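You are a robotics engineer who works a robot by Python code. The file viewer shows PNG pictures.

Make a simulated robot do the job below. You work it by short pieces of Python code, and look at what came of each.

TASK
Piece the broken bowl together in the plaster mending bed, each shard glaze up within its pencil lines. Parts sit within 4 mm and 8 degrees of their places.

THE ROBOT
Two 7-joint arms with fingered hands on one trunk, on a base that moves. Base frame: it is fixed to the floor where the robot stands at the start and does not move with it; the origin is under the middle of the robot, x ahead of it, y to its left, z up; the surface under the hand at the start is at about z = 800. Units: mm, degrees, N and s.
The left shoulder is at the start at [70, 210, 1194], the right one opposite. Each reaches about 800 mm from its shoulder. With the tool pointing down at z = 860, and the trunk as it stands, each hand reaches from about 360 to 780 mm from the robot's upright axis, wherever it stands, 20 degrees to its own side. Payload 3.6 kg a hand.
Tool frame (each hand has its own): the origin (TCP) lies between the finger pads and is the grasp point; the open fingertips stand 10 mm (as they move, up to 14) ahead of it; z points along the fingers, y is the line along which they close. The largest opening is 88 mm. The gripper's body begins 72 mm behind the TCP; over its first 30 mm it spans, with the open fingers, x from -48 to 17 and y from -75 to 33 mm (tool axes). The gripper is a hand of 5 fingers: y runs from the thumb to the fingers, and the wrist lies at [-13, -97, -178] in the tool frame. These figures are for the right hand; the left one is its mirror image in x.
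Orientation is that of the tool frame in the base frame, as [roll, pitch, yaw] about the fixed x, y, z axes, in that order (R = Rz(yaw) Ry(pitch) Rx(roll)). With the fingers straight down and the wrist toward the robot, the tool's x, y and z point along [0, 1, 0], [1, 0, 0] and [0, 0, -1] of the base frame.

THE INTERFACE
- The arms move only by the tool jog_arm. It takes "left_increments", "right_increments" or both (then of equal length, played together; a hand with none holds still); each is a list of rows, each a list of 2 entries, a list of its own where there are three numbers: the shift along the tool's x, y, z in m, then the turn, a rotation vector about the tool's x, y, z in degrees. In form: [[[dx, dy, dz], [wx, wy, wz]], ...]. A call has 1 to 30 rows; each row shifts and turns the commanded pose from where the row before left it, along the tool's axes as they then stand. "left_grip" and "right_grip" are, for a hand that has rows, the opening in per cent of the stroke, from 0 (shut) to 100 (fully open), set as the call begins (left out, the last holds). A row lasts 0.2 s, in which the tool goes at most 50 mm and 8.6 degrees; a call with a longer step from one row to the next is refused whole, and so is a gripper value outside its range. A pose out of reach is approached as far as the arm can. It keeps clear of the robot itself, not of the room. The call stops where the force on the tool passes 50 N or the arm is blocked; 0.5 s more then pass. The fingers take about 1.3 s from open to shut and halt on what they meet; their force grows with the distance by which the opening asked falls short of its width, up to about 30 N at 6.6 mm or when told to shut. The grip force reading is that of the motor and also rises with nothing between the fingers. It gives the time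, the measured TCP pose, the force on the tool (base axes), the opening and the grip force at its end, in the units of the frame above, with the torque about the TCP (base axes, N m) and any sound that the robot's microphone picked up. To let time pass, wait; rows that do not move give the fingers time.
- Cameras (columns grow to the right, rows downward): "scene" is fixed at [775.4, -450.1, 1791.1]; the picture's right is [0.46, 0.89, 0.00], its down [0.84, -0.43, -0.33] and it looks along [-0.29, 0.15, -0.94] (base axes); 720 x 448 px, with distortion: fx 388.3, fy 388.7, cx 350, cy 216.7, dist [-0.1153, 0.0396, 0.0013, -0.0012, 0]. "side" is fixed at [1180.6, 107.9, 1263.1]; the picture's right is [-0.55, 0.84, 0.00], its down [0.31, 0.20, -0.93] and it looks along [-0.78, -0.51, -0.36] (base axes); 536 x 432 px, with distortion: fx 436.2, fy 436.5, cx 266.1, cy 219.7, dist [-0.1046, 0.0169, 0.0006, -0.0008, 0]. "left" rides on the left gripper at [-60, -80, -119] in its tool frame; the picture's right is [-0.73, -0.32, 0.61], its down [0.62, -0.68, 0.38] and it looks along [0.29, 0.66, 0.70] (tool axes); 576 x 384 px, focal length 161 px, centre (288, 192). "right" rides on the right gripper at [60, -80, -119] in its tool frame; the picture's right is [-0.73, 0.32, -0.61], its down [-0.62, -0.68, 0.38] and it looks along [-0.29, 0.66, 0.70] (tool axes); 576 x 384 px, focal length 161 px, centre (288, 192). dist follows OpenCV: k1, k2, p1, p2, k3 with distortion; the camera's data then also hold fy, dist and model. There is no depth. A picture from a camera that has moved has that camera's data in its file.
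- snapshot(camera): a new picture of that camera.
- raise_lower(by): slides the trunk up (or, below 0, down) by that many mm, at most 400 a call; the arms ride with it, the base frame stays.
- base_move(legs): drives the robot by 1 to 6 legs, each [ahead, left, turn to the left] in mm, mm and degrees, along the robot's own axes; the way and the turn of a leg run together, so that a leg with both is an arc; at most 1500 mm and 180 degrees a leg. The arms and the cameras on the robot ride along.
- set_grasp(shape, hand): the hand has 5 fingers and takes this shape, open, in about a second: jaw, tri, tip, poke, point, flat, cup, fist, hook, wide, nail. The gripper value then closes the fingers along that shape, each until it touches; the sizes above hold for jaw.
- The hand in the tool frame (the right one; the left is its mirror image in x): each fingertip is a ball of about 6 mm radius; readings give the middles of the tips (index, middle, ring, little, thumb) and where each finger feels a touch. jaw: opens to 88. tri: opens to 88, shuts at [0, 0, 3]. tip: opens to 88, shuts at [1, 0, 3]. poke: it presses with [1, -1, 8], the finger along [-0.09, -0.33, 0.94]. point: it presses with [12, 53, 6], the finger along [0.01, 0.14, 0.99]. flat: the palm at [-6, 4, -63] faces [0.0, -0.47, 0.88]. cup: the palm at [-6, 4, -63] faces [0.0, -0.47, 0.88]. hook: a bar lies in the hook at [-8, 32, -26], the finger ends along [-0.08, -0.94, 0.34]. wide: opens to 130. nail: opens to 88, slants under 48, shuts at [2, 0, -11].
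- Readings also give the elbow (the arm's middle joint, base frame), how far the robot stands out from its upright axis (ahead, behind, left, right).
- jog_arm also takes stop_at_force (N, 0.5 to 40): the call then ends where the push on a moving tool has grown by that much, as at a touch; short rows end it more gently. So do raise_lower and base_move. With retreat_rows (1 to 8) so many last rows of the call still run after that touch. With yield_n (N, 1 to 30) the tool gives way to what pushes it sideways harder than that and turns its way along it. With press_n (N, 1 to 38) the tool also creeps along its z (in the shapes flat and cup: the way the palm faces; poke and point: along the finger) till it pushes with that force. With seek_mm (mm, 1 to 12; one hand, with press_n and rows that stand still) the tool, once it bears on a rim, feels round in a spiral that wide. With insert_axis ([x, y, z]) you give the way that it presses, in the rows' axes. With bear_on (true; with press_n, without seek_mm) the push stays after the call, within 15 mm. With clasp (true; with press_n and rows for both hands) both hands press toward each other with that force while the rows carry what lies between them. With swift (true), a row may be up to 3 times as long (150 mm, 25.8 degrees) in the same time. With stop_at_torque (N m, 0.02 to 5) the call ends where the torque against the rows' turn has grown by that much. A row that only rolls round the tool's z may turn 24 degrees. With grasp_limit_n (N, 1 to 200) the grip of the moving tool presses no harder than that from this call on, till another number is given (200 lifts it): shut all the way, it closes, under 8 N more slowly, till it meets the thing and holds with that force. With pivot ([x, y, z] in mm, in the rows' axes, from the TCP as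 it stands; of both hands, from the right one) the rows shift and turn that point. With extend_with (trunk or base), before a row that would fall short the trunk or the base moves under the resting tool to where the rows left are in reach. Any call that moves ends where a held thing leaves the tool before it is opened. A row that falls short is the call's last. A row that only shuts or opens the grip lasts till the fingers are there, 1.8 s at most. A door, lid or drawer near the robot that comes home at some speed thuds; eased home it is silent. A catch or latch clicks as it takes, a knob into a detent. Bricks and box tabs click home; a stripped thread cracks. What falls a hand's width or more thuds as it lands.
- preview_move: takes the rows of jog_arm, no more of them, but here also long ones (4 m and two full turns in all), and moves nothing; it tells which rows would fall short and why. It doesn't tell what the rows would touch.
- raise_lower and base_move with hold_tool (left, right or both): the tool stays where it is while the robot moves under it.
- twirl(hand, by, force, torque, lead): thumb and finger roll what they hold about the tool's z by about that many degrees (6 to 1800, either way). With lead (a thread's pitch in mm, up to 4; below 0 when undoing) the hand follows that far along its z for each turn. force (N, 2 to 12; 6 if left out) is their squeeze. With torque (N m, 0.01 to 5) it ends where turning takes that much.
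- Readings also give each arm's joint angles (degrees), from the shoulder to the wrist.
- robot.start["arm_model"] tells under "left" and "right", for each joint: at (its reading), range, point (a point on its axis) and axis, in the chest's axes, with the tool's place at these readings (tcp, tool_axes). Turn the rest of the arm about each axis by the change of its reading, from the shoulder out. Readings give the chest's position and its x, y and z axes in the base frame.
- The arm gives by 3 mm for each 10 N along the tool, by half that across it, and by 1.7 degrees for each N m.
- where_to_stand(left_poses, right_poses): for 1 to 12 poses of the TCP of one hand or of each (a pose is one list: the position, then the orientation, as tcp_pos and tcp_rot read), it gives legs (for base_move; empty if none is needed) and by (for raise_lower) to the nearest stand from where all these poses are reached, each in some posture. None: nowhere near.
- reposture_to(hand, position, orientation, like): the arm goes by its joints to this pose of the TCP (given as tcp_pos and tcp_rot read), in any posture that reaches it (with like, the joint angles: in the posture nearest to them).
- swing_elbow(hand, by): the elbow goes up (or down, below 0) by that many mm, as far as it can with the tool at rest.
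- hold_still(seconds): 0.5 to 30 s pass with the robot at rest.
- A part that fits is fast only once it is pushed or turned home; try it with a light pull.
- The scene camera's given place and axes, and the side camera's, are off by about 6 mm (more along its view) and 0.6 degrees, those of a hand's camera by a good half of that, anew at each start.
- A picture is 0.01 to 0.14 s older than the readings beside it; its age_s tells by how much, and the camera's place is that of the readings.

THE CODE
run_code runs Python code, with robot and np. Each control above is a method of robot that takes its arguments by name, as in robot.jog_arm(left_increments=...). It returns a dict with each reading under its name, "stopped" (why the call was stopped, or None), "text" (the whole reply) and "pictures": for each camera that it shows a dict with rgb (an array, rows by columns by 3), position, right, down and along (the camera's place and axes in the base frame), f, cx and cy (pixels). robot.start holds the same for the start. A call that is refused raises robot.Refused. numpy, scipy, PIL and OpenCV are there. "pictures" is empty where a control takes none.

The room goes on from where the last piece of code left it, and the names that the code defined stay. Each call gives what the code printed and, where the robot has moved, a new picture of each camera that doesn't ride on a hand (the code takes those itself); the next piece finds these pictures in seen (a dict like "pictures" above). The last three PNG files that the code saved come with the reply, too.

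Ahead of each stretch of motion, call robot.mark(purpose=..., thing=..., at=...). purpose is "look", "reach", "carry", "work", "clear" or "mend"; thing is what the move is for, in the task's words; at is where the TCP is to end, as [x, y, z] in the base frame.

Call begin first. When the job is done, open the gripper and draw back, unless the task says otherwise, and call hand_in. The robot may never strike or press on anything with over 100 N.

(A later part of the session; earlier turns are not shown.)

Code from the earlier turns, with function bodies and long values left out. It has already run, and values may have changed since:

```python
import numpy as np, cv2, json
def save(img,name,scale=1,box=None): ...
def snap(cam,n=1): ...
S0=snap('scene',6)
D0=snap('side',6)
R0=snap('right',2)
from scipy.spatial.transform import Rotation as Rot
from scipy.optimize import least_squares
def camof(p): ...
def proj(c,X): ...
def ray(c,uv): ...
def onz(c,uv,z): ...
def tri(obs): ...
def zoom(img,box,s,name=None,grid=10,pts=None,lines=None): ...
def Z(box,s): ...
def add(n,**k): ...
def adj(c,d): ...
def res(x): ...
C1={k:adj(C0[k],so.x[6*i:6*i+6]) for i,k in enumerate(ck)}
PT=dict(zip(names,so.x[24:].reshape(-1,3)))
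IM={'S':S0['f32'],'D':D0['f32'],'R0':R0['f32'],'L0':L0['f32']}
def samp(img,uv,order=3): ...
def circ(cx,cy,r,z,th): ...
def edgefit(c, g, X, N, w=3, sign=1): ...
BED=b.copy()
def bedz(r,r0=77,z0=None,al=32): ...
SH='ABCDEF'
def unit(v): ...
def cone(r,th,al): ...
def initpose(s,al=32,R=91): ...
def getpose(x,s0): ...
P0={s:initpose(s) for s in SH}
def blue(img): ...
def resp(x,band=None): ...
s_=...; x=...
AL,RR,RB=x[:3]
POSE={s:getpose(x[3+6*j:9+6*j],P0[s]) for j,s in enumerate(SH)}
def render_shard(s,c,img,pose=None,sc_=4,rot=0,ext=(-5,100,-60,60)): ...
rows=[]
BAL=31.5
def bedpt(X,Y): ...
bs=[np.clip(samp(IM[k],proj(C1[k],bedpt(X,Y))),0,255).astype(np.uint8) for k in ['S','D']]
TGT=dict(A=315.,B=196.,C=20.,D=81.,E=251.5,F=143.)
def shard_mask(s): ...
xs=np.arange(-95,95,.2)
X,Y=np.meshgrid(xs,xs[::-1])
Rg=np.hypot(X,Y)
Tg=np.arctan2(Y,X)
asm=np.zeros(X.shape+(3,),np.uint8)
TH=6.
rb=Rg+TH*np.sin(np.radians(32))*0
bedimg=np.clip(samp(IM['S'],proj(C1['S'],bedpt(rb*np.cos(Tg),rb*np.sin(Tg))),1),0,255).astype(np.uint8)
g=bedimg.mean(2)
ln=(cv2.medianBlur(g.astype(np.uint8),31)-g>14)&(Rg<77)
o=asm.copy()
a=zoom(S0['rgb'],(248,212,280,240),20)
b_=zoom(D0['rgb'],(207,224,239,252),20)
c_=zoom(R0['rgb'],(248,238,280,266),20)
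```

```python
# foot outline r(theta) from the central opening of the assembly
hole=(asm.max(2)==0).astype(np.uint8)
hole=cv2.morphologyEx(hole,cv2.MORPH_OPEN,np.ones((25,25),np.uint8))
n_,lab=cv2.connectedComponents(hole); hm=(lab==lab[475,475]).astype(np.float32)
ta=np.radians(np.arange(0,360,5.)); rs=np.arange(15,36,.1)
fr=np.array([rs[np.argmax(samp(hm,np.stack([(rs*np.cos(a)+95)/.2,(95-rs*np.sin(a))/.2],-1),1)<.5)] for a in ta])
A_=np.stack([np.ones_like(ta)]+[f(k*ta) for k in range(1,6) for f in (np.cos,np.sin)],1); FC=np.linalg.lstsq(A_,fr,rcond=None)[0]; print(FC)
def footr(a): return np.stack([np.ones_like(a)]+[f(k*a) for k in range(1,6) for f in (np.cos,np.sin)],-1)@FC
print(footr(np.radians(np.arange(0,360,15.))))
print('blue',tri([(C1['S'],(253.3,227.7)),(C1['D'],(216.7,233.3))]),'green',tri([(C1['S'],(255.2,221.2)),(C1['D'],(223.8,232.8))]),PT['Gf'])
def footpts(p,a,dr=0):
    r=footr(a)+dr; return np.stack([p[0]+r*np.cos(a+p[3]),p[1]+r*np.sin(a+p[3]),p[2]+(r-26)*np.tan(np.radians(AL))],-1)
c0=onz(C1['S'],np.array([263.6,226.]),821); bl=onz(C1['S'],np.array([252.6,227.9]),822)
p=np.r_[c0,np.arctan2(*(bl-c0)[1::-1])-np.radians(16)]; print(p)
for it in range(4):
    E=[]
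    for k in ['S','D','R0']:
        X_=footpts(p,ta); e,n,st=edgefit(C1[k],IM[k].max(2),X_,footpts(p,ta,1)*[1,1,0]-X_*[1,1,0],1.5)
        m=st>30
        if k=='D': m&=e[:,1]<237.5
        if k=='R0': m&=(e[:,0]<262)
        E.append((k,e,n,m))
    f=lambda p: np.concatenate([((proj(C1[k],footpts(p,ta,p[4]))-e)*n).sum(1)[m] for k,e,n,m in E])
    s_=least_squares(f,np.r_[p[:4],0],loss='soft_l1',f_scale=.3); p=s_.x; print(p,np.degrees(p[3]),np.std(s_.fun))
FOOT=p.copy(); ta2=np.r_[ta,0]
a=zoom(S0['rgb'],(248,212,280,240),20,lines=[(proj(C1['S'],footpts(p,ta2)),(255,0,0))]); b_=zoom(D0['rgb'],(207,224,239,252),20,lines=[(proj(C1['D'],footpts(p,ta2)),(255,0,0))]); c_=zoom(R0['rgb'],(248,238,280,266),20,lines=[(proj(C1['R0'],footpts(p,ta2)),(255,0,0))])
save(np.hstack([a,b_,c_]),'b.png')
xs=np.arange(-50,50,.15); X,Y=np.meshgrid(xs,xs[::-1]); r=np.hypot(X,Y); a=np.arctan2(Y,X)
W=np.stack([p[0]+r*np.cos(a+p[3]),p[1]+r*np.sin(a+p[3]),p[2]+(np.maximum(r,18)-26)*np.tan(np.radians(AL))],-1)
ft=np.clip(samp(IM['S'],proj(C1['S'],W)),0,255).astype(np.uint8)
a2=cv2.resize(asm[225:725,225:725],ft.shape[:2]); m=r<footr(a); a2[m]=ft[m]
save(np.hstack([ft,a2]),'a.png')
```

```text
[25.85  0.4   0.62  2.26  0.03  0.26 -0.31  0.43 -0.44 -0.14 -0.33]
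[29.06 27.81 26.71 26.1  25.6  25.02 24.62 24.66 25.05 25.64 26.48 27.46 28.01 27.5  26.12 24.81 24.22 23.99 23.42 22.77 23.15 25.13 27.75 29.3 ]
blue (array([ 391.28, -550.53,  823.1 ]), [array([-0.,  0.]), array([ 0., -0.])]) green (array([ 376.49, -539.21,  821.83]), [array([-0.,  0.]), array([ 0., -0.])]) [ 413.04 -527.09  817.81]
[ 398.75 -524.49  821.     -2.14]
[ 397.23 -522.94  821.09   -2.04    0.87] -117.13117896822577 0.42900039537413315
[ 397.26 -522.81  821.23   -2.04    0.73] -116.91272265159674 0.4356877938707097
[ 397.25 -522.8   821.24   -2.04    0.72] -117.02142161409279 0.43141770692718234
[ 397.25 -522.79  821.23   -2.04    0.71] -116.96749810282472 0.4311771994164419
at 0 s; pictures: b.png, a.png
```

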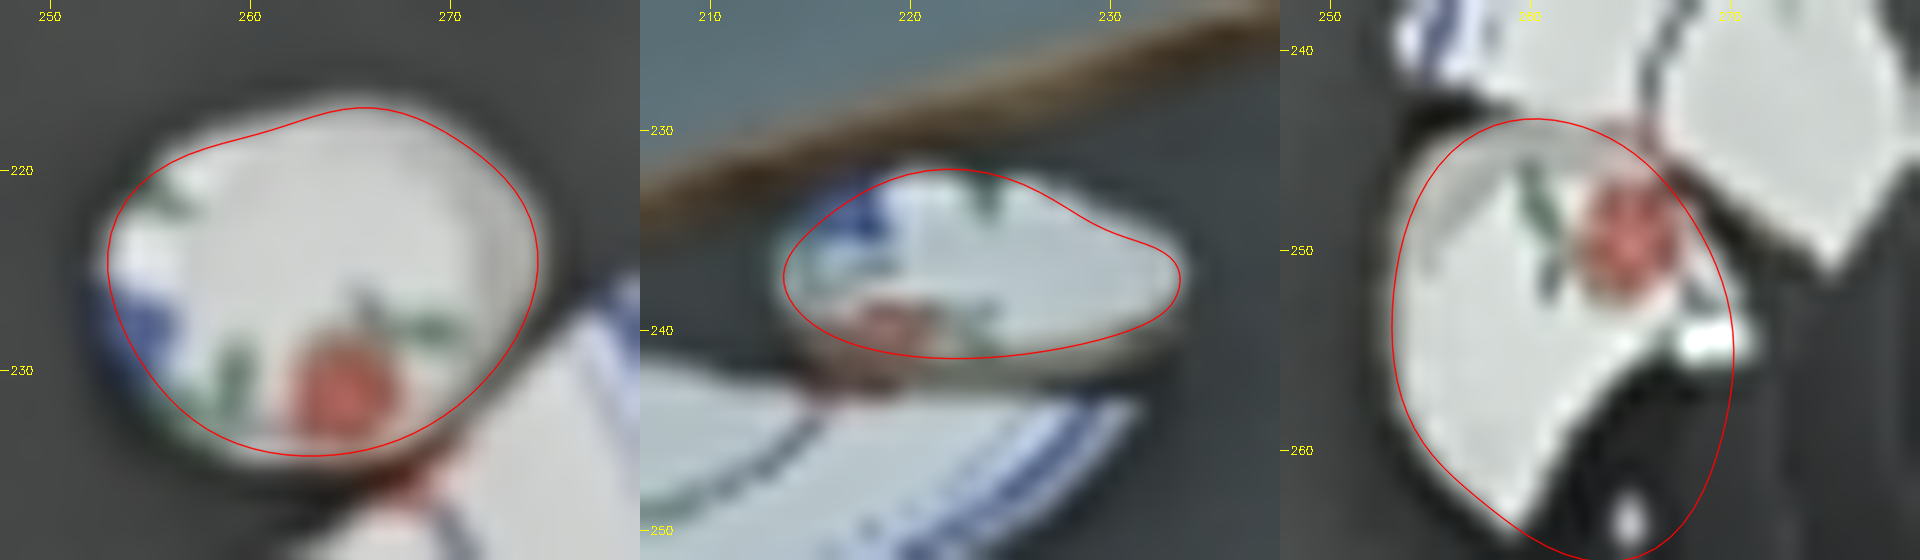

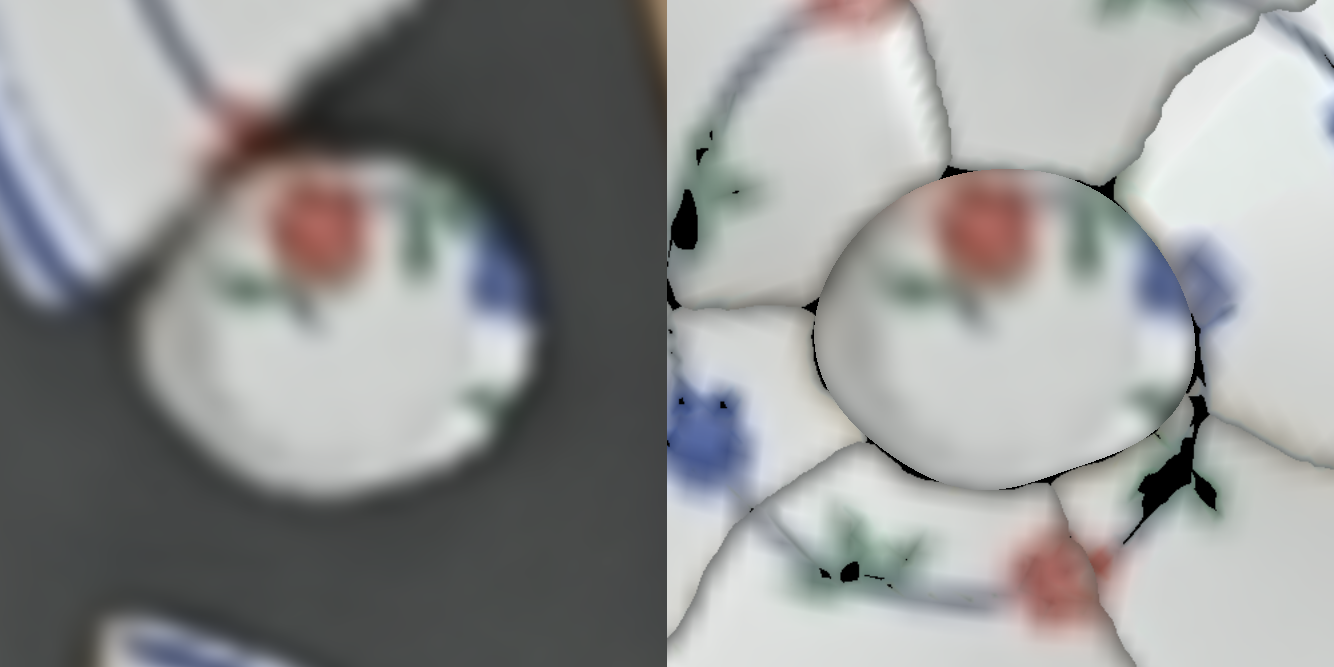

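```python
AM=robot.start['arm_model']
def skew(a): return np.array([[0,-a[2],a[1]],[a[2],0,-a[0]],[-a[1],a[0],0]])
KM={}
for h in AM:
    m=AM[h]; ax=np.array([unit(a) for a in m['axis']]); Rt=np.array(m['tool_axes']).T; u,s,vt=np.linalg.svd(Rt)
    KM[h]=dict(at=np.array(m['at']),rg=np.array(m['range']),pt=np.array(m['point']),ax=ax,K=np.array([skew(a) for a in ax]),tcp=np.array(m['tcp']),Rt=u@vt)
def fk(h,q):
    m=KM[h]; q=np.atleast_2d(q); n=len(q); R=np.tile(np.eye(3),(n,1,1)); t=np.zeros((n,3)); A=[];Pp=[]
    for j in range(7):
        A.append(R@m['ax'][j]); Pp.append(R@m['pt'][j]+t)
        d=np.radians(q[:,j]-m['at'][j])[:,None,None]; K=m['K'][j]
        Rj=np.eye(3)+np.sin(d)*K+(1-np.cos(d))*(K@K); tj=m['pt'][j]-Rj@m['pt'][j]
        t=t+(R@tj[...,None])[...,0]; R=R@Rj
    return R@m['tcp']+t,R@m['Rt'],np.stack(A,1),np.stack(Pp,1)
def ik(h,p,R,q0,it=60,cen=.15):
    m=KM[h]; q=np.array(q0,float).copy(); lo,hi=m['rg'].T; mid=(lo+hi)/2; half=(hi-lo)/2
    for i in range(it):
        pp,RR_,A,Pp=fk(h,q)
        e=np.concatenate([(p-pp)/300,Rot.from_matrix(R@RR_.transpose(0,2,1)).as_rotvec()],1)
        J=np.concatenate([np.cross(A,pp[:,None]-Pp)/300,A],2).transpose(0,2,1)
        Ji=J.transpose(0,2,1)@np.linalg.inv(J@J.transpose(0,2,1)+1e-3*np.eye(6))
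        dq=(Ji@e[...,None])[...,0]
        if i<it-8 and cen:
            g=cen*(np.exp(-(q-lo)/15)-np.exp(-(hi-q)/15))*3
            dq+=g-(Ji@(J@g[...,None]))[...,0]
        dq=np.degrees(dq); dq*=np.minimum(1,20/np.maximum(abs(dq).max(1),1e-9))[:,None]
        q=np.clip(q+dq,lo,hi)
    pp,RR_,A,Pp=fk(h,q)
    err=np.linalg.norm(p-pp,axis=1)+np.degrees(Rot.from_matrix(R@RR_.transpose(0,2,1)).magnitude())*3
    return q,err,np.minimum(q-lo,hi-q).min(1),Pp[:,3]
def Rz(a): return Rot.from_euler('z',a,degrees=True).as_matrix()
def Rdown(yaw): # tool y along yaw, z down
    y=np.array([np.cos(np.radians(yaw)),np.sin(np.radians(yaw)),0]); z=np.array([0,0,-1.]); return np.stack([np.cross(y,z),y,z],1)
def Rplace(phi,opt,tilt=32):
    return Rz(phi)@Rot.from_euler('y',-tilt,degrees=True).as_matrix()@Rdown(0 if opt==1 else 180)
U=np.array([.957,-.291,0]); V=np.array([-.291,-.957,0]); O=np.array([350.4,-101.7,0]); HD=np.degrees(np.arctan2(V[1],V[0]))
OUT={s:np.degrees(np.arctan2(POSE[s][0][1,0],POSE[s][0][0,0])) for s in SH}
tasks={}
for s in SH:
    pk=cone(58,0,AL)@POSE[s][0].T+POSE[s][1]
    pl=np.array([BED[0],BED[1],0])+Rz(TGT[s])@[58,0,867]
    for opt in (1,2): tasks[s,opt]=(pk,Rdown(OUT[s]+(0 if opt==1 else 180)),pl,Rplace(TGT[s],opt,30))
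for opt in (1,2): tasks['G',opt]=(FOOT[:3],Rdown(-119+35+(0 if opt==1 else 180)),np.r_[BED[:2],845],Rdown(35+(0 if opt==1 else 180)))
seeds={'right':np.array([[0,40,60,80,60,-30,0],[20,30,30,70,0,0,0],[0,70,90,90,90,-50,90],[0,70,90,90,90,-50,-90],[30,20,20,60,-90,40,90],[30,20,20,60,-90,40,-90.]])}
seeds['left']=None
def evalstand(h,base,hd,zc,tk):
    Rb=Rz(hd); o=np.array([base[0],base[1],zc]); ps=[];Rs=[]
    for k,(p1,R1,p2,R2) in tk.items():
        ps+=[Rb.T@(p1-o),Rb.T@(p2-o)]; Rs+=[Rb.T@R1,Rb.T@R2]
    rng=np.random.default_rng(0); ns=12; lo,hi=KM[h]['rg'].T
    sd_=lo+(hi-lo)*(.15+.7*rng.random((ns,7)))
    n=len(ps); q,e,mg,el=ik(h,np.repeat(ps,ns,0),np.repeat(Rs,ns,0),np.tile(sd_,(n,1)),it=50)
    sc_=np.where(e<2,mg,-e).reshape(n,ns); bi=sc_.argmax(1)
    return sc_.max(1).reshape(-1,2),q.reshape(n,ns,7)[np.arange(n),bi],el.reshape(n,ns,3)[np.arange(n),bi]
import time; t0=time.time()
base=O+330*U-350*V
for h in ['right','left']:
    sc_,q,el=evalstand(h,base,HD,1194,tasks)
    print(h,time.time()-t0)
    for i,k in enumerate(tasks): print(k,sc_[i],q[2*i].round(),q[2*i+1].round())
```

```text
right 0.29761266708374023
('A', 1) [-34.08  12.53] [ 70.  10. 112.   2. -70. -52. -72.] [  62.  -10.  -92.   54. -146.   11. -146.]
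('A', 2) [-134.3  -230.21] [ 67.  -9.  45.  22. 116.  81. -48.] [  71.  -23.  -75.   22. -124.   81.   -2.]
('B', 1) [   7.76 -339.9 ] [  90.   25. -132.   80. -114.   73.  -42.] [ 51. -23. -16.  12. 103.  81. -71.]
('B', 2) [  3.21 -92.15] [  76.   27. -115.   33.  -34.   78.   61.] [  79.  -23. -109.   24.  -74.   74.  109.]
('C', 1) [   1.54 -112.3 ] [  95.   26. -139.   92.  -78.   79.    8.] [  72.  -16. -113.   22.   -9.   71.   73.]
('C', 2) [  32.67 -155.47] [ 60.  72. -95. 111.  74. -26. -10.] [  78.  -23. -106.   35.  -94.   81.  -56.]
('D', 1) [-177.42 -303.82] [  75.   -6.  -75.    4.   79.  -81. -170.] [  86.  -18. -146.   22. -163.  -75. -134.]
('D', 2) [ -3.86 -53.34] [  70.   -2.  -97.   13. -105.   35. -153.] [ 76. -23. -98.  41.  77. -76.  63.]
('E', 1) [ 43.46 -78.48] [  74.   29. -104.   61.  -60.   37.  126.] [ 48. -23. -77.  43. -27. -70.  88.]
('E', 2) [ -69.68 -211.97] [ 75. -23. 120.  22.  29.  79. -50.] [  75.  -19.  -90.   22.   82.  -81. -123.]
('F', 1) [  26.12 -441.32] [  65.   50. -102.  118.   26.  -48.   62.] [  83.  -18. -129.   24.  105.  -81. -164.]
('F', 2) [ -5.08 -24.84] [  91.    7. -135.   73.  124.  -81. -159.] [  78.  -23. -101.   34.  -90.   71.  170.]
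('G', 1) [ -27.2  -140.79] [ 61.   4. -25.  24.  37. -48. -23.] [  78.  -16. -118.   24.  -32.   73.   77.]
('G', 2) [-183.73 -260.41] [ 73.  -9.  33.  11. 135.  79. -20.] [ 44. -23. -40.  34. 147.  81. -89.]
left 0.5942986011505127
('A', 1) [-365.07    8.92] [ 58. -19. -34.  22. 154.  81. -88.] [ 10. -14.  -1.  99. -72. -72.  60.]
('A', 2) [-276.86   17.56] [  68.  -23.  -63.    9.   78.  -79. -112.] [  93.   44. -119.   83.  -76.   63.   95.]
('B', 1) [-62.32  51.85] [ 61. -23. -75.  22.  73. -44. -31.] [ 62.  61. -93.  92. -10.  20.  75.]
('B', 2) [-368.5    14.54] [  75.  -15. -105.   28.   85.  -81. -163.] [  98.   33. -125.   89.  -83.   66.   -5.]
('C', 1) [-137.03  -44.93] [ 65. -23. -98.  15. -62.  69.  87.] [ 90. -23. 145.  62.  -6.  81. -42.]
('C', 2) [-309.04   20.93] [ 26. -23. -36.  42. 127.  81. -83.] [  91.   55. -114.   99.   88.  -60.  -10.]
('D', 1) [-239.15 -337.21] [  74.  -23.  -73.    2.   76.  -80. -158.] [ 85.  -4. 147.  24.  32.  81.  -3.]
('D', 2) [-79.97  18.74] [ 65. -23. -54.   9.  11. -44.  48.] [  94.   53. -119.  108. -103.   62. -113.]
('E', 1) [-206.79   33.41] [  67.  -23. -116.    2. -113.   79.  -64.] [  2.  21.  -9. 111.   3. -44.  20.]
('E', 2) [-66.79  13.92] [  68.  -21.  -64.    2.   93.  -74. -101.] [  95.   34. -123.   79.  -74.   67.   36.]
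('F', 1) [2.44 2.49] [  88.  -21. -129.   78. -112.   78.  -39.] [  75.   41. -110.   61.  -15.   79.   61.]
('F', 2) [ 8.43 16.07] [  75.  -10. -114.   44.  -46.   73.   72.] [  98.   40. -125.  102.  -96.   65.  -47.]
('G', 1) [-222.17  -16.42] [  58.  -20.  -25.   25.  154.   70. -112.] [  98.   14. -146.   67.  -56.   81.   -3.]
('G', 2) [-264.85   39.31] [  73.  -23.  -65.    2.   74.  -79. -136.] [ 62.  63. -87. 105.  66. -36.   9.]
at 0 s; pictures: none, as the robot has not moved
```

```python
import itertools,os
print(os.cpu_count())
t0=time.time(); RES={}
for u,v,dh,zc in itertools.product([100,180,260,340,420],[-325],[-30,-15,0,15,30],[1120,1194,1280]):
    vv=v-(90*abs(np.sin(np.radians(2*dh))))
    for h in ['right','left']:
        RES[u,dh,zc,h]=evalstand(h,O+u*U+vv*V,HD+dh,zc,tasks)[0]
print(time.time()-t0)
keys=list(tasks); out=[]
for (u,dh,zc) in set(k[:3] for k in RES):
    best={}
    for h in ['right','left']:
        for i,k in enumerate(keys):
            m=RES[u,dh,zc,h][i].min()
            if m>best.get(k[0],(-1e9,))[0]: best[k[0]]=(round(m),h[0],k[1])
    out.append((sum(min(b[0],5) for b in best.values()),u,dh,zc,best))
for o in sorted(out,key=lambda o:-o[0])[:10]: print(o)
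```

```text
2
23.586352109909058
(35, 100, -30, 1120, {'A': (14, 'l', 1), 'B': (9, 'l', 1), 'C': (24, 'l', 1), 'D': (30, 'l', 2), 'E': (9, 'l', 2), 'F': (13, 'l', 2), 'G': (18, 'l', 1)})
(33, 340, 30, 1120, {'A': (34, 'r', 1), 'B': (3, 'r', 2), 'C': (15, 'r', 1), 'D': (17, 'r', 2), 'E': (10, 'r', 1), 'F': (8, 'r', 2), 'G': (6, 'r', 1)})
(27, 100, -30, 1194, {'A': (-3, 'l', 1), 'B': (5, 'l', 1), 'C': (21, 'l', 1), 'D': (37, 'l', 2), 'E': (11, 'l', 2), 'F': (14, 'l', 2), 'G': (18, 'l', 1)})
(21, 100, -15, 1120, {'A': (-9, 'l', 1), 'B': (18, 'l', 1), 'C': (21, 'l', 1), 'D': (28, 'l', 2), 'E': (10, 'l', 2), 'F': (11, 'l', 2), 'G': (16, 'l', 1)})
(21, 340, 30, 1194, {'A': (-8, 'r', 1), 'B': (7, 'r', 2), 'C': (12, 'r', 2), 'D': (19, 'r', 2), 'E': (14, 'r', 1), 'F': (8, 'r', 2), 'G': (4, 'r', 1)})
(13, 340, 15, 1120, {'A': (36, 'r', 1), 'B': (6, 'r', 2), 'C': (5, 'r', 1), 'D': (15, 'r', 2), 'E': (5, 'r', 1), 'F': (0, 'r', 2), 'G': (-12, 'r', 1)})
(9, 180, -30, 1120, {'A': (-21, 'l', 1), 'B': (28, 'l', 1), 'C': (22, 'l', 1), 'D': (32, 'l', 2), 'E': (14, 'l', 2), 'F': (13, 'l', 2), 'G': (20, 'l', 1)})
(1, 420, 0, 1120, {'A': (-9, 'r', 1), 'B': (-8, 'r', 2), 'C': (5, 'r', 2), 'D': (15, 'r', 2), 'E': (5, 'r', 1), 'F': (0, 'l', 2), 'G': (3, 'r', 1)})
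(0, 100, -15, 1194, {'A': (-30, 'l', 1), 'B': (15, 'l', 1), 'C': (19, 'l', 1), 'D': (27, 'l', 2), 'E': (10, 'l', 2), 'F': (15, 'l', 2), 'G': (17, 'l', 1)})
(-8, 340, 15, 1194, {'A': (-6, 'r', 1), 'B': (8, 'r', 2), 'C': (5, 'r', 2), 'D': (17, 'r', 2), 'E': (9, 'r', 1), 'F': (3, 'r', 2), 'G': (-25, 'r', 1)})
at 0 s; pictures: none, as the robot has not moved
```

```python
def uv(p): p=np.asarray(p); return np.array([(p-O)@U,(p-O)@V]).round()
for nm,px,z in [('sheet',(520,125),0),('sheet',(570,272),0),('sheet',(620,430),0),('sheet',(550,80),0),('tablecorner',(403,143),800),('tablefront',(477,446),800),('tableback',(170,183),800),('cab',(430,68),0),('cab',(585,52),0),('cab',(240,93),0),('green leg',(625,68),0),('green leg',(678,148),0),('base',(421,150),90),('base',(385,97),90),('base',(308,130),90)]:
    p=onz(C1['S'],np.array(px,float),z); print(nm,p,uv(p))
for s in SH:
    pk=cone(58,0,AL)@POSE[s][0].T+POSE[s][1]; pl=np.array([BED[0],BED[1],0])+Rz(TGT[s])@[58,0,870]
    for opt in (1,2): tasks[s,opt]=(pk,Rdown(OUT[s]+(0 if opt==1 else 180)),pl,Rplace(TGT[s],opt,27))
t0=time.time(); RES={}
for h,us,dhs in [('left',[20,60,100,140,180],[-20,-30,-45,-60]),('right',[300,340,380,420,460],[20,30,45,60])]:
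  for u,dh,zc in itertools.product(us,dhs,[1000,1060,1120]):
    vv=-335-(60*abs(np.sin(np.radians(2*dh))))
    RES[u,dh,zc,h]=evalstand(h,O+u*U+vv*V,HD+dh,zc,tasks)[0]
out=[]
for K in RES:
    best={}
    for i,k in enumerate(keys):
        m=RES[K][i].min()
        if m>best.get(k[0],(-1e9,))[0]: best[k[0]]=(round(m),k[1])
    out.append((sum(min(b[0],20) for b in best.values()),K,best))
for o in sorted(out,key=lambda o:-o[0])[:14]: print(o)
print(time.time()-t0)
save(S0['rgb'],'a.png',2); save(D0['rgb'],'b.png',2)
```

```text
sheet [186.75 869.61   0.  ] [-439. -882.]
sheet [962.17 617.24   0.  ] [ 376. -866.]
sheet [1636.58  405.31   -0.  ] [1083. -859.]
sheet [  19.73 1216.69    0.  ] [ -700. -1165.]
tablecorner [344.66 -68.85 800.  ] [-15. -30.]
tablefront [1110.35 -301.95  800.  ] [786. -30.]
tableback [ 146.79 -717.6   800.  ] [-16. 649.]
cab [-358.78  626.35    0.  ] [-891. -490.]
cab [ -51.91 1553.8     0.  ] [ -867. -1467.]
cab [-704.89 -403.81   -0.  ] [-922.  596.]
green leg [ 150.8  1706.01    0.  ] [ -717. -1672.]
green leg [ 708.65 1612.63    0.  ] [ -156. -1745.]
base [109.16 265.68  90.  ] [-338. -281.]
base [-246.12  259.95   90.  ] [-676. -173.]
base [-251.18 -181.61   90.  ] [-552.  252.]
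(139, (140, -60, 1120, 'left'), {'A': (25, 1), 'B': (19, 2), 'C': (22, 1), 'D': (21, 2), 'E': (24, 1), 'F': (29, 2), 'G': (30, 1)})
(135, (20, -45, 1120, 'left'), {'A': (20, 1), 'B': (16, 2), 'C': (28, 1), 'D': (31, 2), 'E': (25, 1), 'F': (20, 2), 'G': (19, 1)})
(134, (180, -60, 1120, 'left'), {'A': (25, 1), 'B': (14, 2), 'C': (23, 1), 'D': (25, 2), 'E': (22, 2), 'F': (29, 2), 'G': (28, 1)})
(133, (60, -45, 1120, 'left'), {'A': (20, 1), 'B': (13, 2), 'C': (28, 1), 'D': (27, 2), 'E': (22, 1), 'F': (20, 2), 'G': (24, 1)})
(132, (140, -60, 1060, 'left'), {'A': (24, 1), 'B': (17, 2), 'C': (18, 1), 'D': (18, 2), 'E': (19, 1), 'F': (20, 2), 'G': (25, 1)})
(130, (60, -45, 1060, 'left'), {'A': (20, 1), 'B': (13, 2), 'C': (24, 1), 'D': (21, 2), 'E': (19, 1), 'F': (18, 2), 'G': (20, 1)})
(129, (100, -45, 1120, 'left'), {'A': (19, 1), 'B': (12, 2), 'C': (28, 1), 'D': (26, 2), 'E': (19, 1), 'F': (19, 2), 'G': (27, 1)})
(129, (100, -60, 1120, 'left'), {'A': (28, 1), 'B': (22, 2), 'C': (22, 1), 'D': (9, 2), 'E': (20, 1), 'F': (25, 2), 'G': (27, 1)})
(129, (180, -45, 1060, 'left'), {'A': (14, 1), 'B': (18, 1), 'C': (25, 1), 'D': (25, 2), 'E': (18, 2), 'F': (21, 2), 'G': (19, 1)})
(129, (180, -60, 1060, 'left'), {'A': (25, 1), 'B': (12, 2), 'C': (19, 1), 'D': (18, 2), 'E': (20, 1), 'F': (24, 2), 'G': (27, 1)})
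(126, (20, -45, 1060, 'left'), {'A': (19, 1), 'B': (15, 2), 'C': (24, 1), 'D': (21, 2), 'E': (22, 1), 'F': (16, 2), 'G': (16, 1)})
(126, (100, -45, 1060, 'left'), {'A': (18, 1), 'B': (11, 2), 'C': (24, 1), 'D': (21, 2), 'E': (18, 1), 'F': (19, 2), 'G': (23, 1)})
(125, (140, -45, 1060, 'left'), {'A': (15, 1), 'B': (12, 1), 'C': (26, 1), 'D': (24, 2), 'E': (18, 2), 'F': (20, 2), 'G': (23, 1)})
(125, (180, -45, 1120, 'left'), {'A': (15, 1), 'B': (20, 1), 'C': (32, 1), 'D': (32, 2), 'E': (17, 2), 'F': (13, 2), 'G': (20, 1)})
19.083773851394653
at 0 s; pictures: a.png, b.png
```

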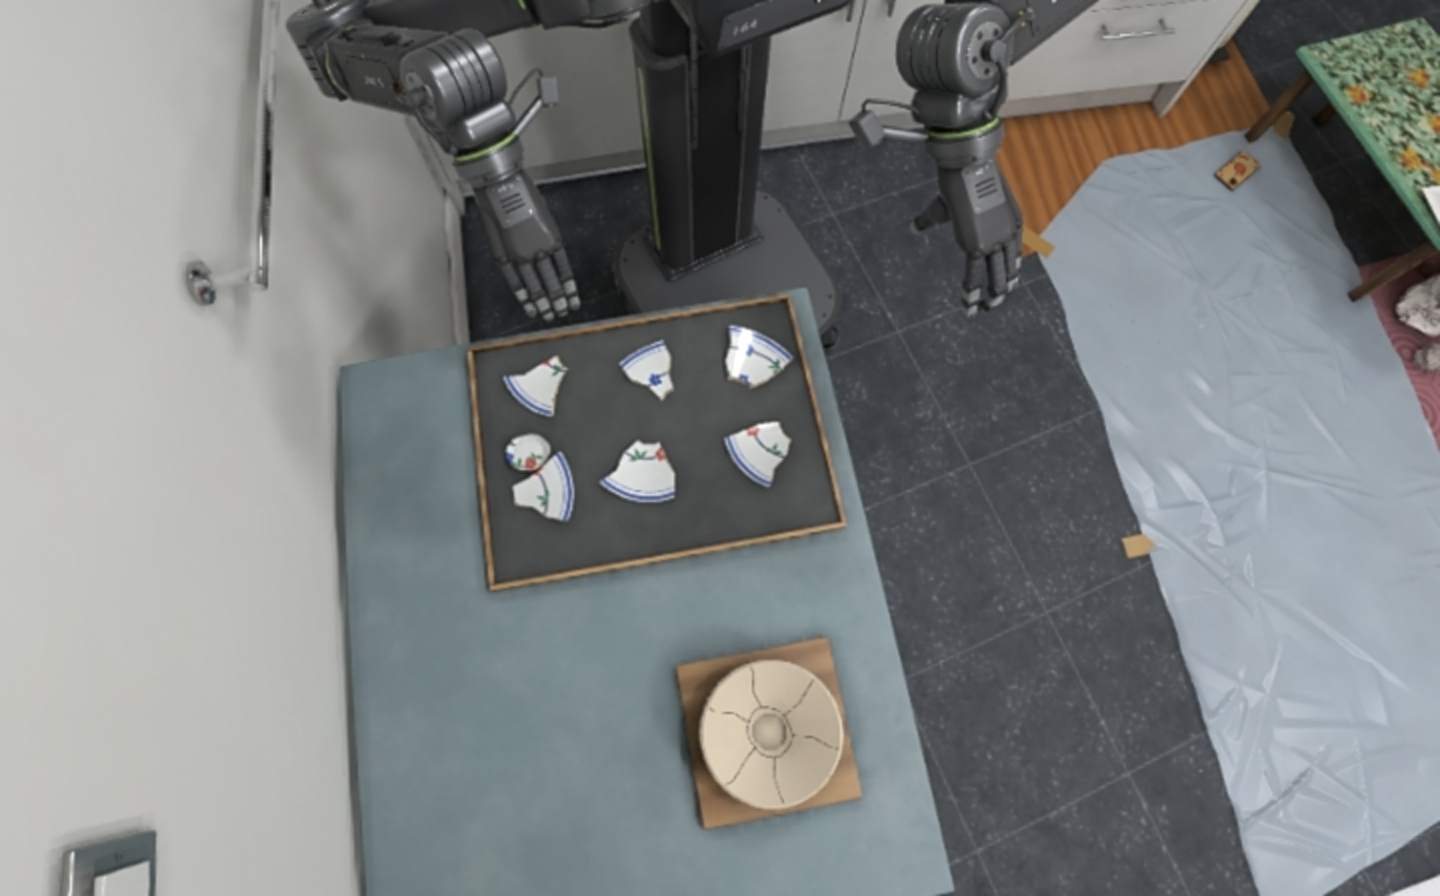

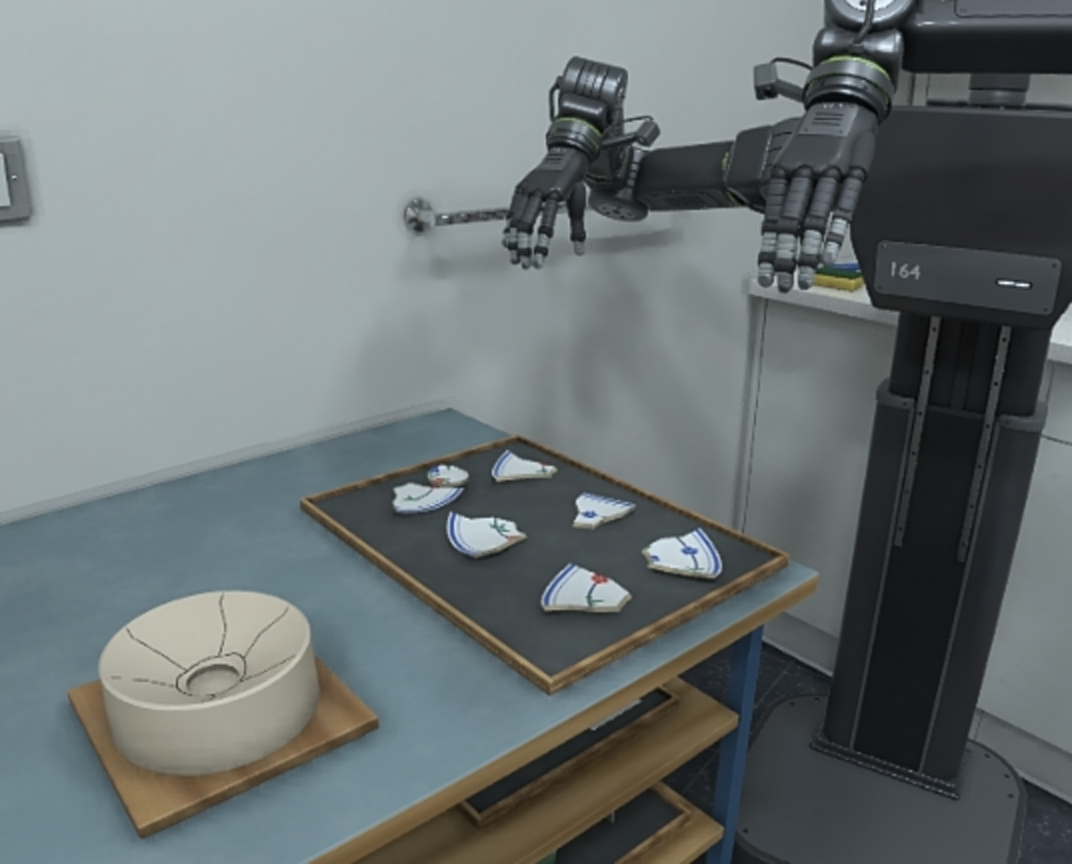

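```python
def Rof(rpy): return Rot.from_euler('xyz',rpy,degrees=True).as_matrix()
def rows_between(p0,R0,poses):
    rows=[]
    for p,R in poses:
        rows.append([(R0.T@(np.asarray(p)-p0)/1000).tolist(),np.degrees(Rot.from_matrix(R0.T@R).as_rotvec()).tolist()]); p0,R0=np.asarray(p,float),R
    return rows
st0=robot.start
def virt(stand,p,R):
    base,hd,zc=stand; Rb=Rz(hd)
    return Rb.T@(p-np.array([base[0],base[1],zc]))+np.array([0,0,1194.]),Rb.T@R
stand=(O+100*U-395*V,HD-45,1120)
print(stand)
for k in [('G',1),('A',1),('B',1),('B',2),('C',1),('D',2),('E',1),('E',2),('F',2)]:
    p1,R1,p2,R2=tasks[k]; up=np.array([0,0,100.])
    poses=[virt(stand,*a) for a in [(p1+up,R1),(p1,R1),(p1+up,R1),(p2+up*.6,R2),(p2,R2)]]
    try:
        r=robot.preview_move(left_increments=rows_between(np.array(st0['left_tcp_pos']),Rof(st0['left_tcp_rot']),poses))
        print(k,r['text'])
    except robot.Refused as e: print(k,'refused',e)
print(r.keys())
t0=time.time(); RES2={}
for h,us,dhs in [('right',[150,250,350,450,550],[60,75,90,110]),('left',[60,140,220,300],[-75,-90])]:
  for u,dh,zc in itertools.product(us,dhs,[1060,1140]):
    vv=-335-(60*abs(np.sin(np.radians(2*dh))))
    RES2[u,dh,zc,h]=evalstand(h,O+u*U+vv*V,HD+dh,zc,tasks)[0]
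out=[]
for K in RES2:
    best={}
    for i,k in enumerate(keys):
        m=RES2[K][i].min()
        if m>best.get(k[0],(-1e9,))[0]: best[k[0]]=(round(m),k[1])
    out.append((sum(min(b[0],20) for b in best.values()),K,best))
for o in sorted(out,key=lambda o:-o[0])[:14]: print(o)
```

```text
(array([561.04, 247.21,   0.  ]), np.float64(-151.91321771027376), 1120)
('G', 1) left hand would fall short: row 4, 5 (row 4: joint 3, 6 at its end (1 is at the shoulder); short by 393.0 mm and 101.0 degrees; another posture of the arm reaches the last pose; with extend_with the robot looks for a place from which the rows are in reach)
left fingertips at the last pose, as now bent (base frame): [[6.0, 713.0, 916.0], [7.0, 699.0, 915.0], [9.0, 685.0, 918.0], [12.0, 672.0, 934.0], [105.0, 720.0, 917.0]]
('A', 1) left hand would fall short: row 4, 5 (row 4: joint 3, 6 at its end (1 is at the shoulder); short by 501.0 mm and 30.0 degrees; another posture of the arm reaches the last pose; with extend_with the robot looks for a place from which the rows are in reach)
left fingertips at the last pose, as now bent (base frame): [[31.0, 813.0, 963.0], [17.0, 811.0, 962.0], [4.0, 805.0, 965.0], [-6.0, 793.0, 979.0], [52.0, 727.0, 919.0]]
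('B', 1) every row is in reach
left fingertips at the last pose, as now bent (base frame): [[155.0, 688.0, 963.0], [159.0, 701.0, 963.0], [161.0, 715.0, 965.0], [155.0, 730.0, 979.0], [69.0, 711.0, 919.0]]
('B', 2) left hand would fall short: row 1, 2, 3, 4, 5 (row 1: joint 3, 6 at its end (1 is at the shoulder); short by 222.0 mm and 65.0 degrees; another posture of the arm reaches the last pose; with extend_with the robot looks for a place from which the rows are in reach)
left fingertips at the last pose, as now bent (base frame): [[72.0, 715.0, 919.0], [68.0, 702.0, 917.0], [64.0, 688.0, 920.0], [56.0, 677.0, 935.0], [156.0, 692.0, 964.0]]
('C', 1) left hand would fall short: row 4, 5 (row 4: joint 5, 6 at its end (1 is at the shoulder); short by 313.0 mm and 63.0 degrees; another posture of the arm reaches the last pose; with extend_with the robot looks for a place from which the rows are in reach)
left fingertips at the last pose, as now bent (base frame): [[-45.0, 733.0, 963.0], [-49.0, 720.0, 963.0], [-49.0, 706.0, 965.0], [-42.0, 691.0, 979.0], [42.0, 716.0, 919.0]]
('D', 2) every row is in reach
left fingertips at the last pose, as now bent (base frame): [[50.0, 699.0, 919.0], [40.0, 707.0, 917.0], [29.0, 717.0, 920.0], [22.0, 729.0, 935.0], [-6.0, 632.0, 965.0]]
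('E', 1) left hand would fall short: row 1, 2, 3, 4, 5 (row 1: joint 3, 6 at its end (1 is at the shoulder); short by 286.0 mm and 49.0 degrees; another posture of the arm reaches the last pose; with extend_with the robot looks for a place from which the rows are in reach)
left fingertips at the last pose, as now bent (base frame): [[134.0, 781.0, 963.0], [125.0, 792.0, 962.0], [114.0, 801.0, 965.0], [99.0, 804.0, 978.0], [66.0, 723.0, 919.0]]
('E', 2) left hand would fall short: row 4, 5 (row 4: joint 6, 7 at its end (1 is at the shoulder); short by 88.0 mm and 18.0 degrees; another posture of the arm reaches the last pose; with extend_with the robot looks for a place from which the rows are in reach)
left fingertips at the last pose, as now bent (base frame): [[63.0, 728.0, 919.0], [73.0, 717.0, 917.0], [81.0, 706.0, 920.0], [86.0, 693.0, 935.0], [131.0, 785.0, 964.0]]
('F', 2) left hand would fall short: row 4, 5 (row 4: joint 6, 7 at its end (1 is at the shoulder); short by 193.0 mm and 93.0 degrees; another posture of the arm reaches the last pose; with extend_with the robot looks for a place from which the rows are in reach)
left fingertips at the last pose, as now bent (base frame): [[67.0, 702.0, 919.0], [54.0, 697.0, 917.0], [41.0, 692.0, 920.0], [26.0, 691.0, 935.0], [99.0, 620.0, 965.0]]
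dict_keys(['stopped', 'text', 'left hand would fall short', 'left fingertips at the last pose, as now bent (base frame)', 'pictures'])
(131, (150, 110, 1140, 'right'), {'A': (11, 1), 'B': (25, 1), 'C': (27, 1), 'D': (31, 2), 'E': (25, 2), 'F': (30, 2), 'G': (21, 1)})
(130, (250, 75, 1140, 'right'), {'A': (22, 1), 'B': (15, 2), 'C': (18, 1), 'D': (24, 2), 'E': (17, 2), 'F': (23, 2), 'G': (24, 1)})
(129, (300, -75, 1140, 'left'), {'A': (20, 1), 'B': (9, 2), 'C': (24, 1), 'D': (22, 2), 'E': (21, 2), 'F': (23, 2), 'G': (30, 1)})
(124, (220, -75, 1140, 'left'), {'A': (32, 1), 'B': (20, 2), 'C': (19, 1), 'D': (5, 2), 'E': (20, 1), 'F': (24, 2), 'G': (34, 1)})
(120, (350, 60, 1140, 'right'), {'A': (26, 1), 'B': (6, 2), 'C': (27, 1), 'D': (20, 2), 'E': (14, 2), 'F': (25, 2), 'G': (20, 1)})
(118, (150, 90, 1140, 'right'), {'A': (14, 1), 'B': (12, 1), 'C': (12, 1), 'D': (28, 2), 'E': (24, 2), 'F': (20, 2), 'G': (34, 1)})
(118, (250, 60, 1140, 'right'), {'A': (39, 1), 'B': (17, 2), 'C': (21, 1), 'D': (13, 2), 'E': (11, 1), 'F': (17, 2), 'G': (20, 1)})
(118, (250, 75, 1060, 'right'), {'A': (20, 1), 'B': (12, 2), 'C': (12, 1), 'D': (21, 2), 'E': (17, 2), 'F': (17, 2), 'G': (28, 1)})
(117, (250, 90, 1140, 'right'), {'A': (9, 1), 'B': (13, 1), 'C': (19, 1), 'D': (17, 2), 'E': (30, 2), 'F': (19, 2), 'G': (23, 1)})
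(117, (350, 60, 1060, 'right'), {'A': (20, 1), 'B': (2, 2), 'C': (20, 1), 'D': (20, 2), 'E': (15, 2), 'F': (23, 2), 'G': (24, 1)})
(114, (350, 75, 1140, 'right'), {'A': (16, 1), 'B': (6, 1), 'C': (28, 1), 'D': (14, 2), 'E': (27, 2), 'F': (18, 2), 'G': (34, 1)})
(113, (150, 75, 1140, 'right'), {'A': (36, 1), 'B': (18, 2), 'C': (15, 1), 'D': (10, 2), 'E': (12, 1), 'F': (18, 2), 'G': (22, 1)})
(111, (150, 110, 1060, 'right'), {'A': (4, 1), 'B': (24, 1), 'C': (25, 1), 'D': (29, 2), 'E': (18, 2), 'F': (21, 2), 'G': (9, 1)})
(109, (300, -75, 1060, 'left'), {'A': (13, 1), 'B': (7, 2), 'C': (18, 1), 'D': (15, 2), 'E': (17, 1), 'F': (19, 2), 'G': (31, 1)})
at 0 s; pictures: scene, side
```

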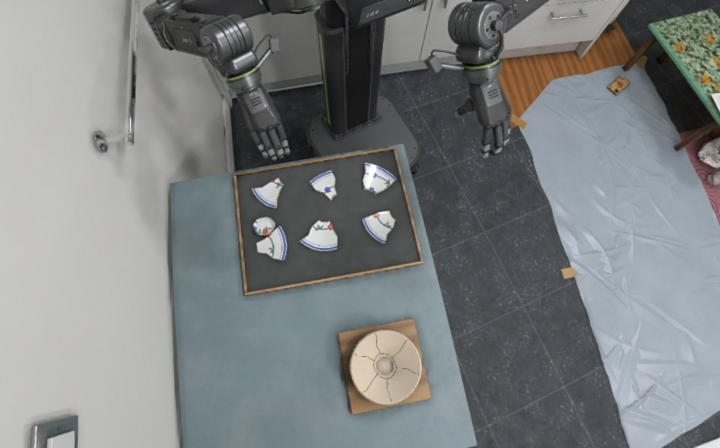

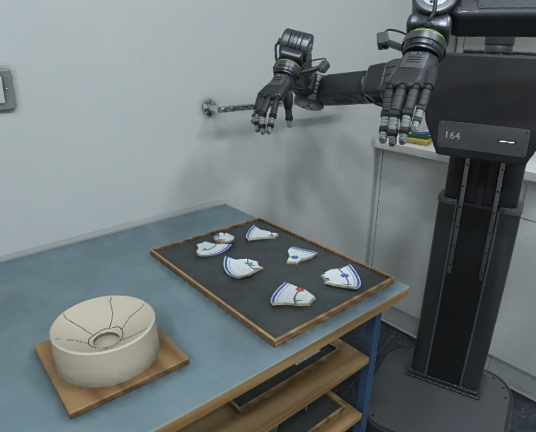

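```python
for k in [k for k in tasks if k[0]=='G']: del tasks[k]
for gi,ga in enumerate([25,45,205,225]): tasks['G',gi+1]=(FOOT[:3],Rdown(-119+ga),np.r_[BED[:2],850],Rdown(ga))
def solsets(h,stand,tk,ns=24,seed=0):
    base,hd,zc=stand; Rb=Rz(hd); o=np.array([base[0],base[1],zc]); ps=[];Rs=[]
    for k,(p1,R1,p2,R2) in tk.items():
        ps+=[Rb.T@(p1+[0,0,10]-o),Rb.T@(p2+[0,0,10]-o)]; Rs+=[Rb.T@R1,Rb.T@R2]
    rng=np.random.default_rng(seed); lo,hi=KM[h]['rg'].T
    sd_=lo+(hi-lo)*(.12+.76*rng.random((ns,7))); n=len(ps)
    q,e,mg,el=ik(h,np.repeat(ps,ns,0),np.repeat(Rs,ns,0),np.tile(sd_,(n,1)),it=40,cen=.1)
    sg=1 if h=='left' else -1
    ok=(e<2)&(mg>4)&(el[:,2]+zc>960)&((el[:,1]*sg>200)|(el[:,0]>220))
    q=q.reshape(n,ns,7); ok=ok.reshape(n,ns); mg=mg.reshape(n,ns); S={}
    for i,k in enumerate(tk):
        for j in (0,1): S[k,j]=(q[2*i+j][ok[2*i+j]],mg[2*i+j][ok[2*i+j]])
    return S
WJ=np.array([1.3,1.3,1.1,1,1,1,.8])
def jd(a,b): 
    d=abs(a[:,None]-b[None])*WJ; return np.sqrt((d**2).sum(2))
def dp(h,S,order):
    cur=[(None,KM[h]['at'][None],np.zeros(1),[[]])]
    for s in order:
        nxt=[]
        qa=np.vstack([c[1] for c in cur]); ca=np.concatenate([c[2] for c in cur]); pa=sum([c[3] for c in cur],[])
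        for k in tasks:
            if k[0]!=s: continue
            (q1,m1),(q2,m2)=S[k,0],S[k,1]
            if len(q1)==0 or len(q2)==0: continue
            c1=ca[:,None]+jd(qa,q1)+np.clip(22-m1,0,None)*6; b1=c1.argmin(0); c1=c1.min(0)
            c2=c1[:,None]+1.5*jd(q1,q2)+np.clip(22-m2,0,None)*8; b2=c2.argmin(0); c2=c2.min(0)
            nxt.append((k,q2,c2,[pa[b1[b2[i]]]+[(k,q1[b2[i]],q2[i],m1[b2[i]],m2[i])] for i in range(len(q2))]))
        if not nxt: return 1e9,None
        cur=nxt
    ca=np.concatenate([c[2] for c in cur]); pa=sum([c[3] for c in cur],[]); i=ca.argmin(); return ca[i],pa[i]
ORD=['GBFDCEA','GEBFDCA','GCDFBEA','GDFBECA','GDCFBEA','GFDCBEA','GFDBECA','GBEFDCA']
def mkstand(u,dh,zc,dv=0): return (O+u*U+(-340-dv-(55*abs(np.sin(np.radians(2*dh)))))*V,HD+dh,zc)
t0=time.time(); RS={}
for h,us,dhs in [('right',[50,150,250,350],[45,60,75,90,105]),('left',[50,150,250,350],[-45,-60,-75,-90])]:
  for u,dh,zc in itertools.product(us,dhs,[1100,1194]):
    S=solsets(h,mkstand(u,dh,zc),tasks)
    RS[h,u,dh,zc]=min([dp(h,S,o) for o in ORD],key=lambda a:a[0])
print(time.time()-t0)
best=sorted(RS,key=lambda k:RS[k][0])
for k in best[:14]: print(k,round(RS[k][0]),[(a[0][0]+str(a[0][1]),round(min(a[3:]))) for a in RS[k][1]])
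for k in best[:3]:
    print(k)
    for a in RS[k][1]: print(a[0],a[1].round(),a[2].round())
```

```text
19.477652072906494
('left', 250, -60, 1194) 2491 [('G1', 23), ('F2', 13), ('D2', 20), ('B1', 9), ('E2', 22), ('C1', 23), ('A1', 25)]
('right', 150, 105, 1194) 2531 [('G1', 19), ('D2', 12), ('F2', 25), ('B1', 22), ('E2', 20), ('C1', 18), ('A1', 11)]
('left', 150, -45, 1194) 2552 [('G1', 24), ('B2', 6), ('E2', 18), ('F2', 20), ('D2', 20), ('C1', 24), ('A1', 20)]
('left', 250, -90, 1194) 2554 [('G2', 20), ('E2', 8), ('B2', 20), ('F2', 18), ('D2', 12), ('C1', 21), ('A1', 12)]
('left', 150, -60, 1194) 2590 [('G1', 22), ('B2', 15), ('E2', 24), ('F2', 29), ('D2', 19), ('C1', 22), ('A1', 18)]
('right', 250, 90, 1194) 2596 [('G1', 16), ('F2', 21), ('D2', 20), ('B1', 15), ('E2', 20), ('C1', 22), ('A1', 13)]
('left', 150, -75, 1194) 2611 [('G1', 16), ('B2', 20), ('E2', 8), ('F2', 20), ('D2', 10), ('C1', 17), ('A1', 10)]
('left', 50, -45, 1194) 2625 [('G1', 21), ('F2', 11), ('D2', 22), ('B2', 12), ('E1', 22), ('C1', 21), ('A1', 20)]
('right', 250, 75, 1194) 2643 [('G1', 26), ('B2', 13), ('E2', 9), ('F2', 27), ('D2', 18), ('C1', 24), ('A1', 8)]
('left', 250, -75, 1194) 2645 [('G2', 22), ('B2', 12), ('F2', 15), ('D2', 12), ('C1', 8), ('E2', 10), ('A1', 23)]
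('right', 150, 90, 1194) 2658 [('G1', 21), ('B1', 12), ('E2', 17), ('F2', 16), ('D2', 23), ('C1', 19), ('A1', 5)]
('right', 250, 75, 1100) 2698 [('G1', 22), ('F2', 16), ('D2', 21), ('B2', 13), ('E2', 20), ('C1', 14), ('A1', 21)]
('left', 150, -60, 1100) 2704 [('G1', 21), ('E2', 19), ('B2', 17), ('F2', 22), ('D2', 15), ('C1', 12), ('A1', 21)]
('right', 150, 105, 1100) 2748 [('G1', 17), ('B1', 22), ('E2', 16), ('F2', 26), ('D2', 33), ('C1', 7), ('A1', 4)]
('left', 250, -60, 1194)
('G', 1) [ 68.  75. -98.  73.  50. -55.  94.] [ 23. 116. -96.  95. -71.  58. -20.]
('F', 2) [ 41.  97. -85. 108. -49.  48.  71.] [  38.  134. -109.  115.   93.  -27.  108.]
('D', 2) [ 62.  85. -98.  80.  47. -41.  86.] [  12.  127. -114.  111.   60.   15.   85.]
('B', 1) [  70.   85. -105.  101.   63.  -20.   24.] [  78.  136. -138.   80.   25.   58.   43.]
('E', 2) [  71.   91. -111.   77.  -30.   49.   77.] [  51.  125. -109.   88.  -55.   53.    2.]
('C', 1) [  5.  77. -33. 108. -77.  45. 118.] [  55.   29.  116.   92. -123.  -58.   80.]
('A', 1) [  65.    2.   86.   51. -100.  -55.   59.] [ 42.  15. 120. 115. -18. -39. -28.]
('right', 150, 105, 1194)
('G', 1) [111.  95. 107.  66. -59. -47. -94.] [ 136.   61.  128.   81. -121.  -56. -146.]
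('D', 2) [123.  84. 103.  76. -53. -33. -92.] [ 143.   44.  135.  107.  -22.   11. -120.]
('F', 2) [130.  68. 108. 108.  32.  43. -51.] [122.  36. 122. 104. -97. -37. -98.]
('B', 1) [106.  80. 115. 104. -53. -15. -37.] [ 83.  15. 122.  77.  14.  59. -68.]
('E', 2) [110.  73. 121.  79.  17.  48. -65.] [110.  42. 125.  74.  57.  61.   7.]
('C', 1) [ 107.   78.  116.  113.   55.   28. -101.] [-38.  48.  48.  77. 122. -63. -82.]
('A', 1) [-55.  26. 111.  37.  76. -65. -65.] [-38.  31.  49. 107.  23. -35.  27.]
('left', 150, -45, 1194)
('G', 1) [ 56.   1.  75.  67. -49. -52.  -6.] [  76.   33.  113.   82. -117.  -57.   74.]
('B', 2) [  84.  -14.  122.   62. -138.  -75.  123.] [  94.   38.  111.   91. -101.  -58.   44.]
('E', 2) [ 43.  78. -70.  66. -46.  63.  78.] [ 35. 110. -90.  72. -51.  60.  -9.]
('F', 2) [ 46.  89. -83. 102. -57.  61.  68.] [  49.  125. -101.  103.   94.  -43.   93.]
('D', 2) [ 64.  74. -94.  73.  51. -39.  71.] [  41.  127. -106.   98.  127.  -25.   -1.]
('C', 1) [ 22.  72. -47. 106. 103. -55. -71.] [ 60.  27. 110.  79.  50.  57. -95.]
('A', 1) [  81.   -3.  120.   50.   38.   38. -114.] [ 68.  26. 122. 105.   0. -33. -77.]
at 0 s; pictures: none, as the robot has not moved
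```

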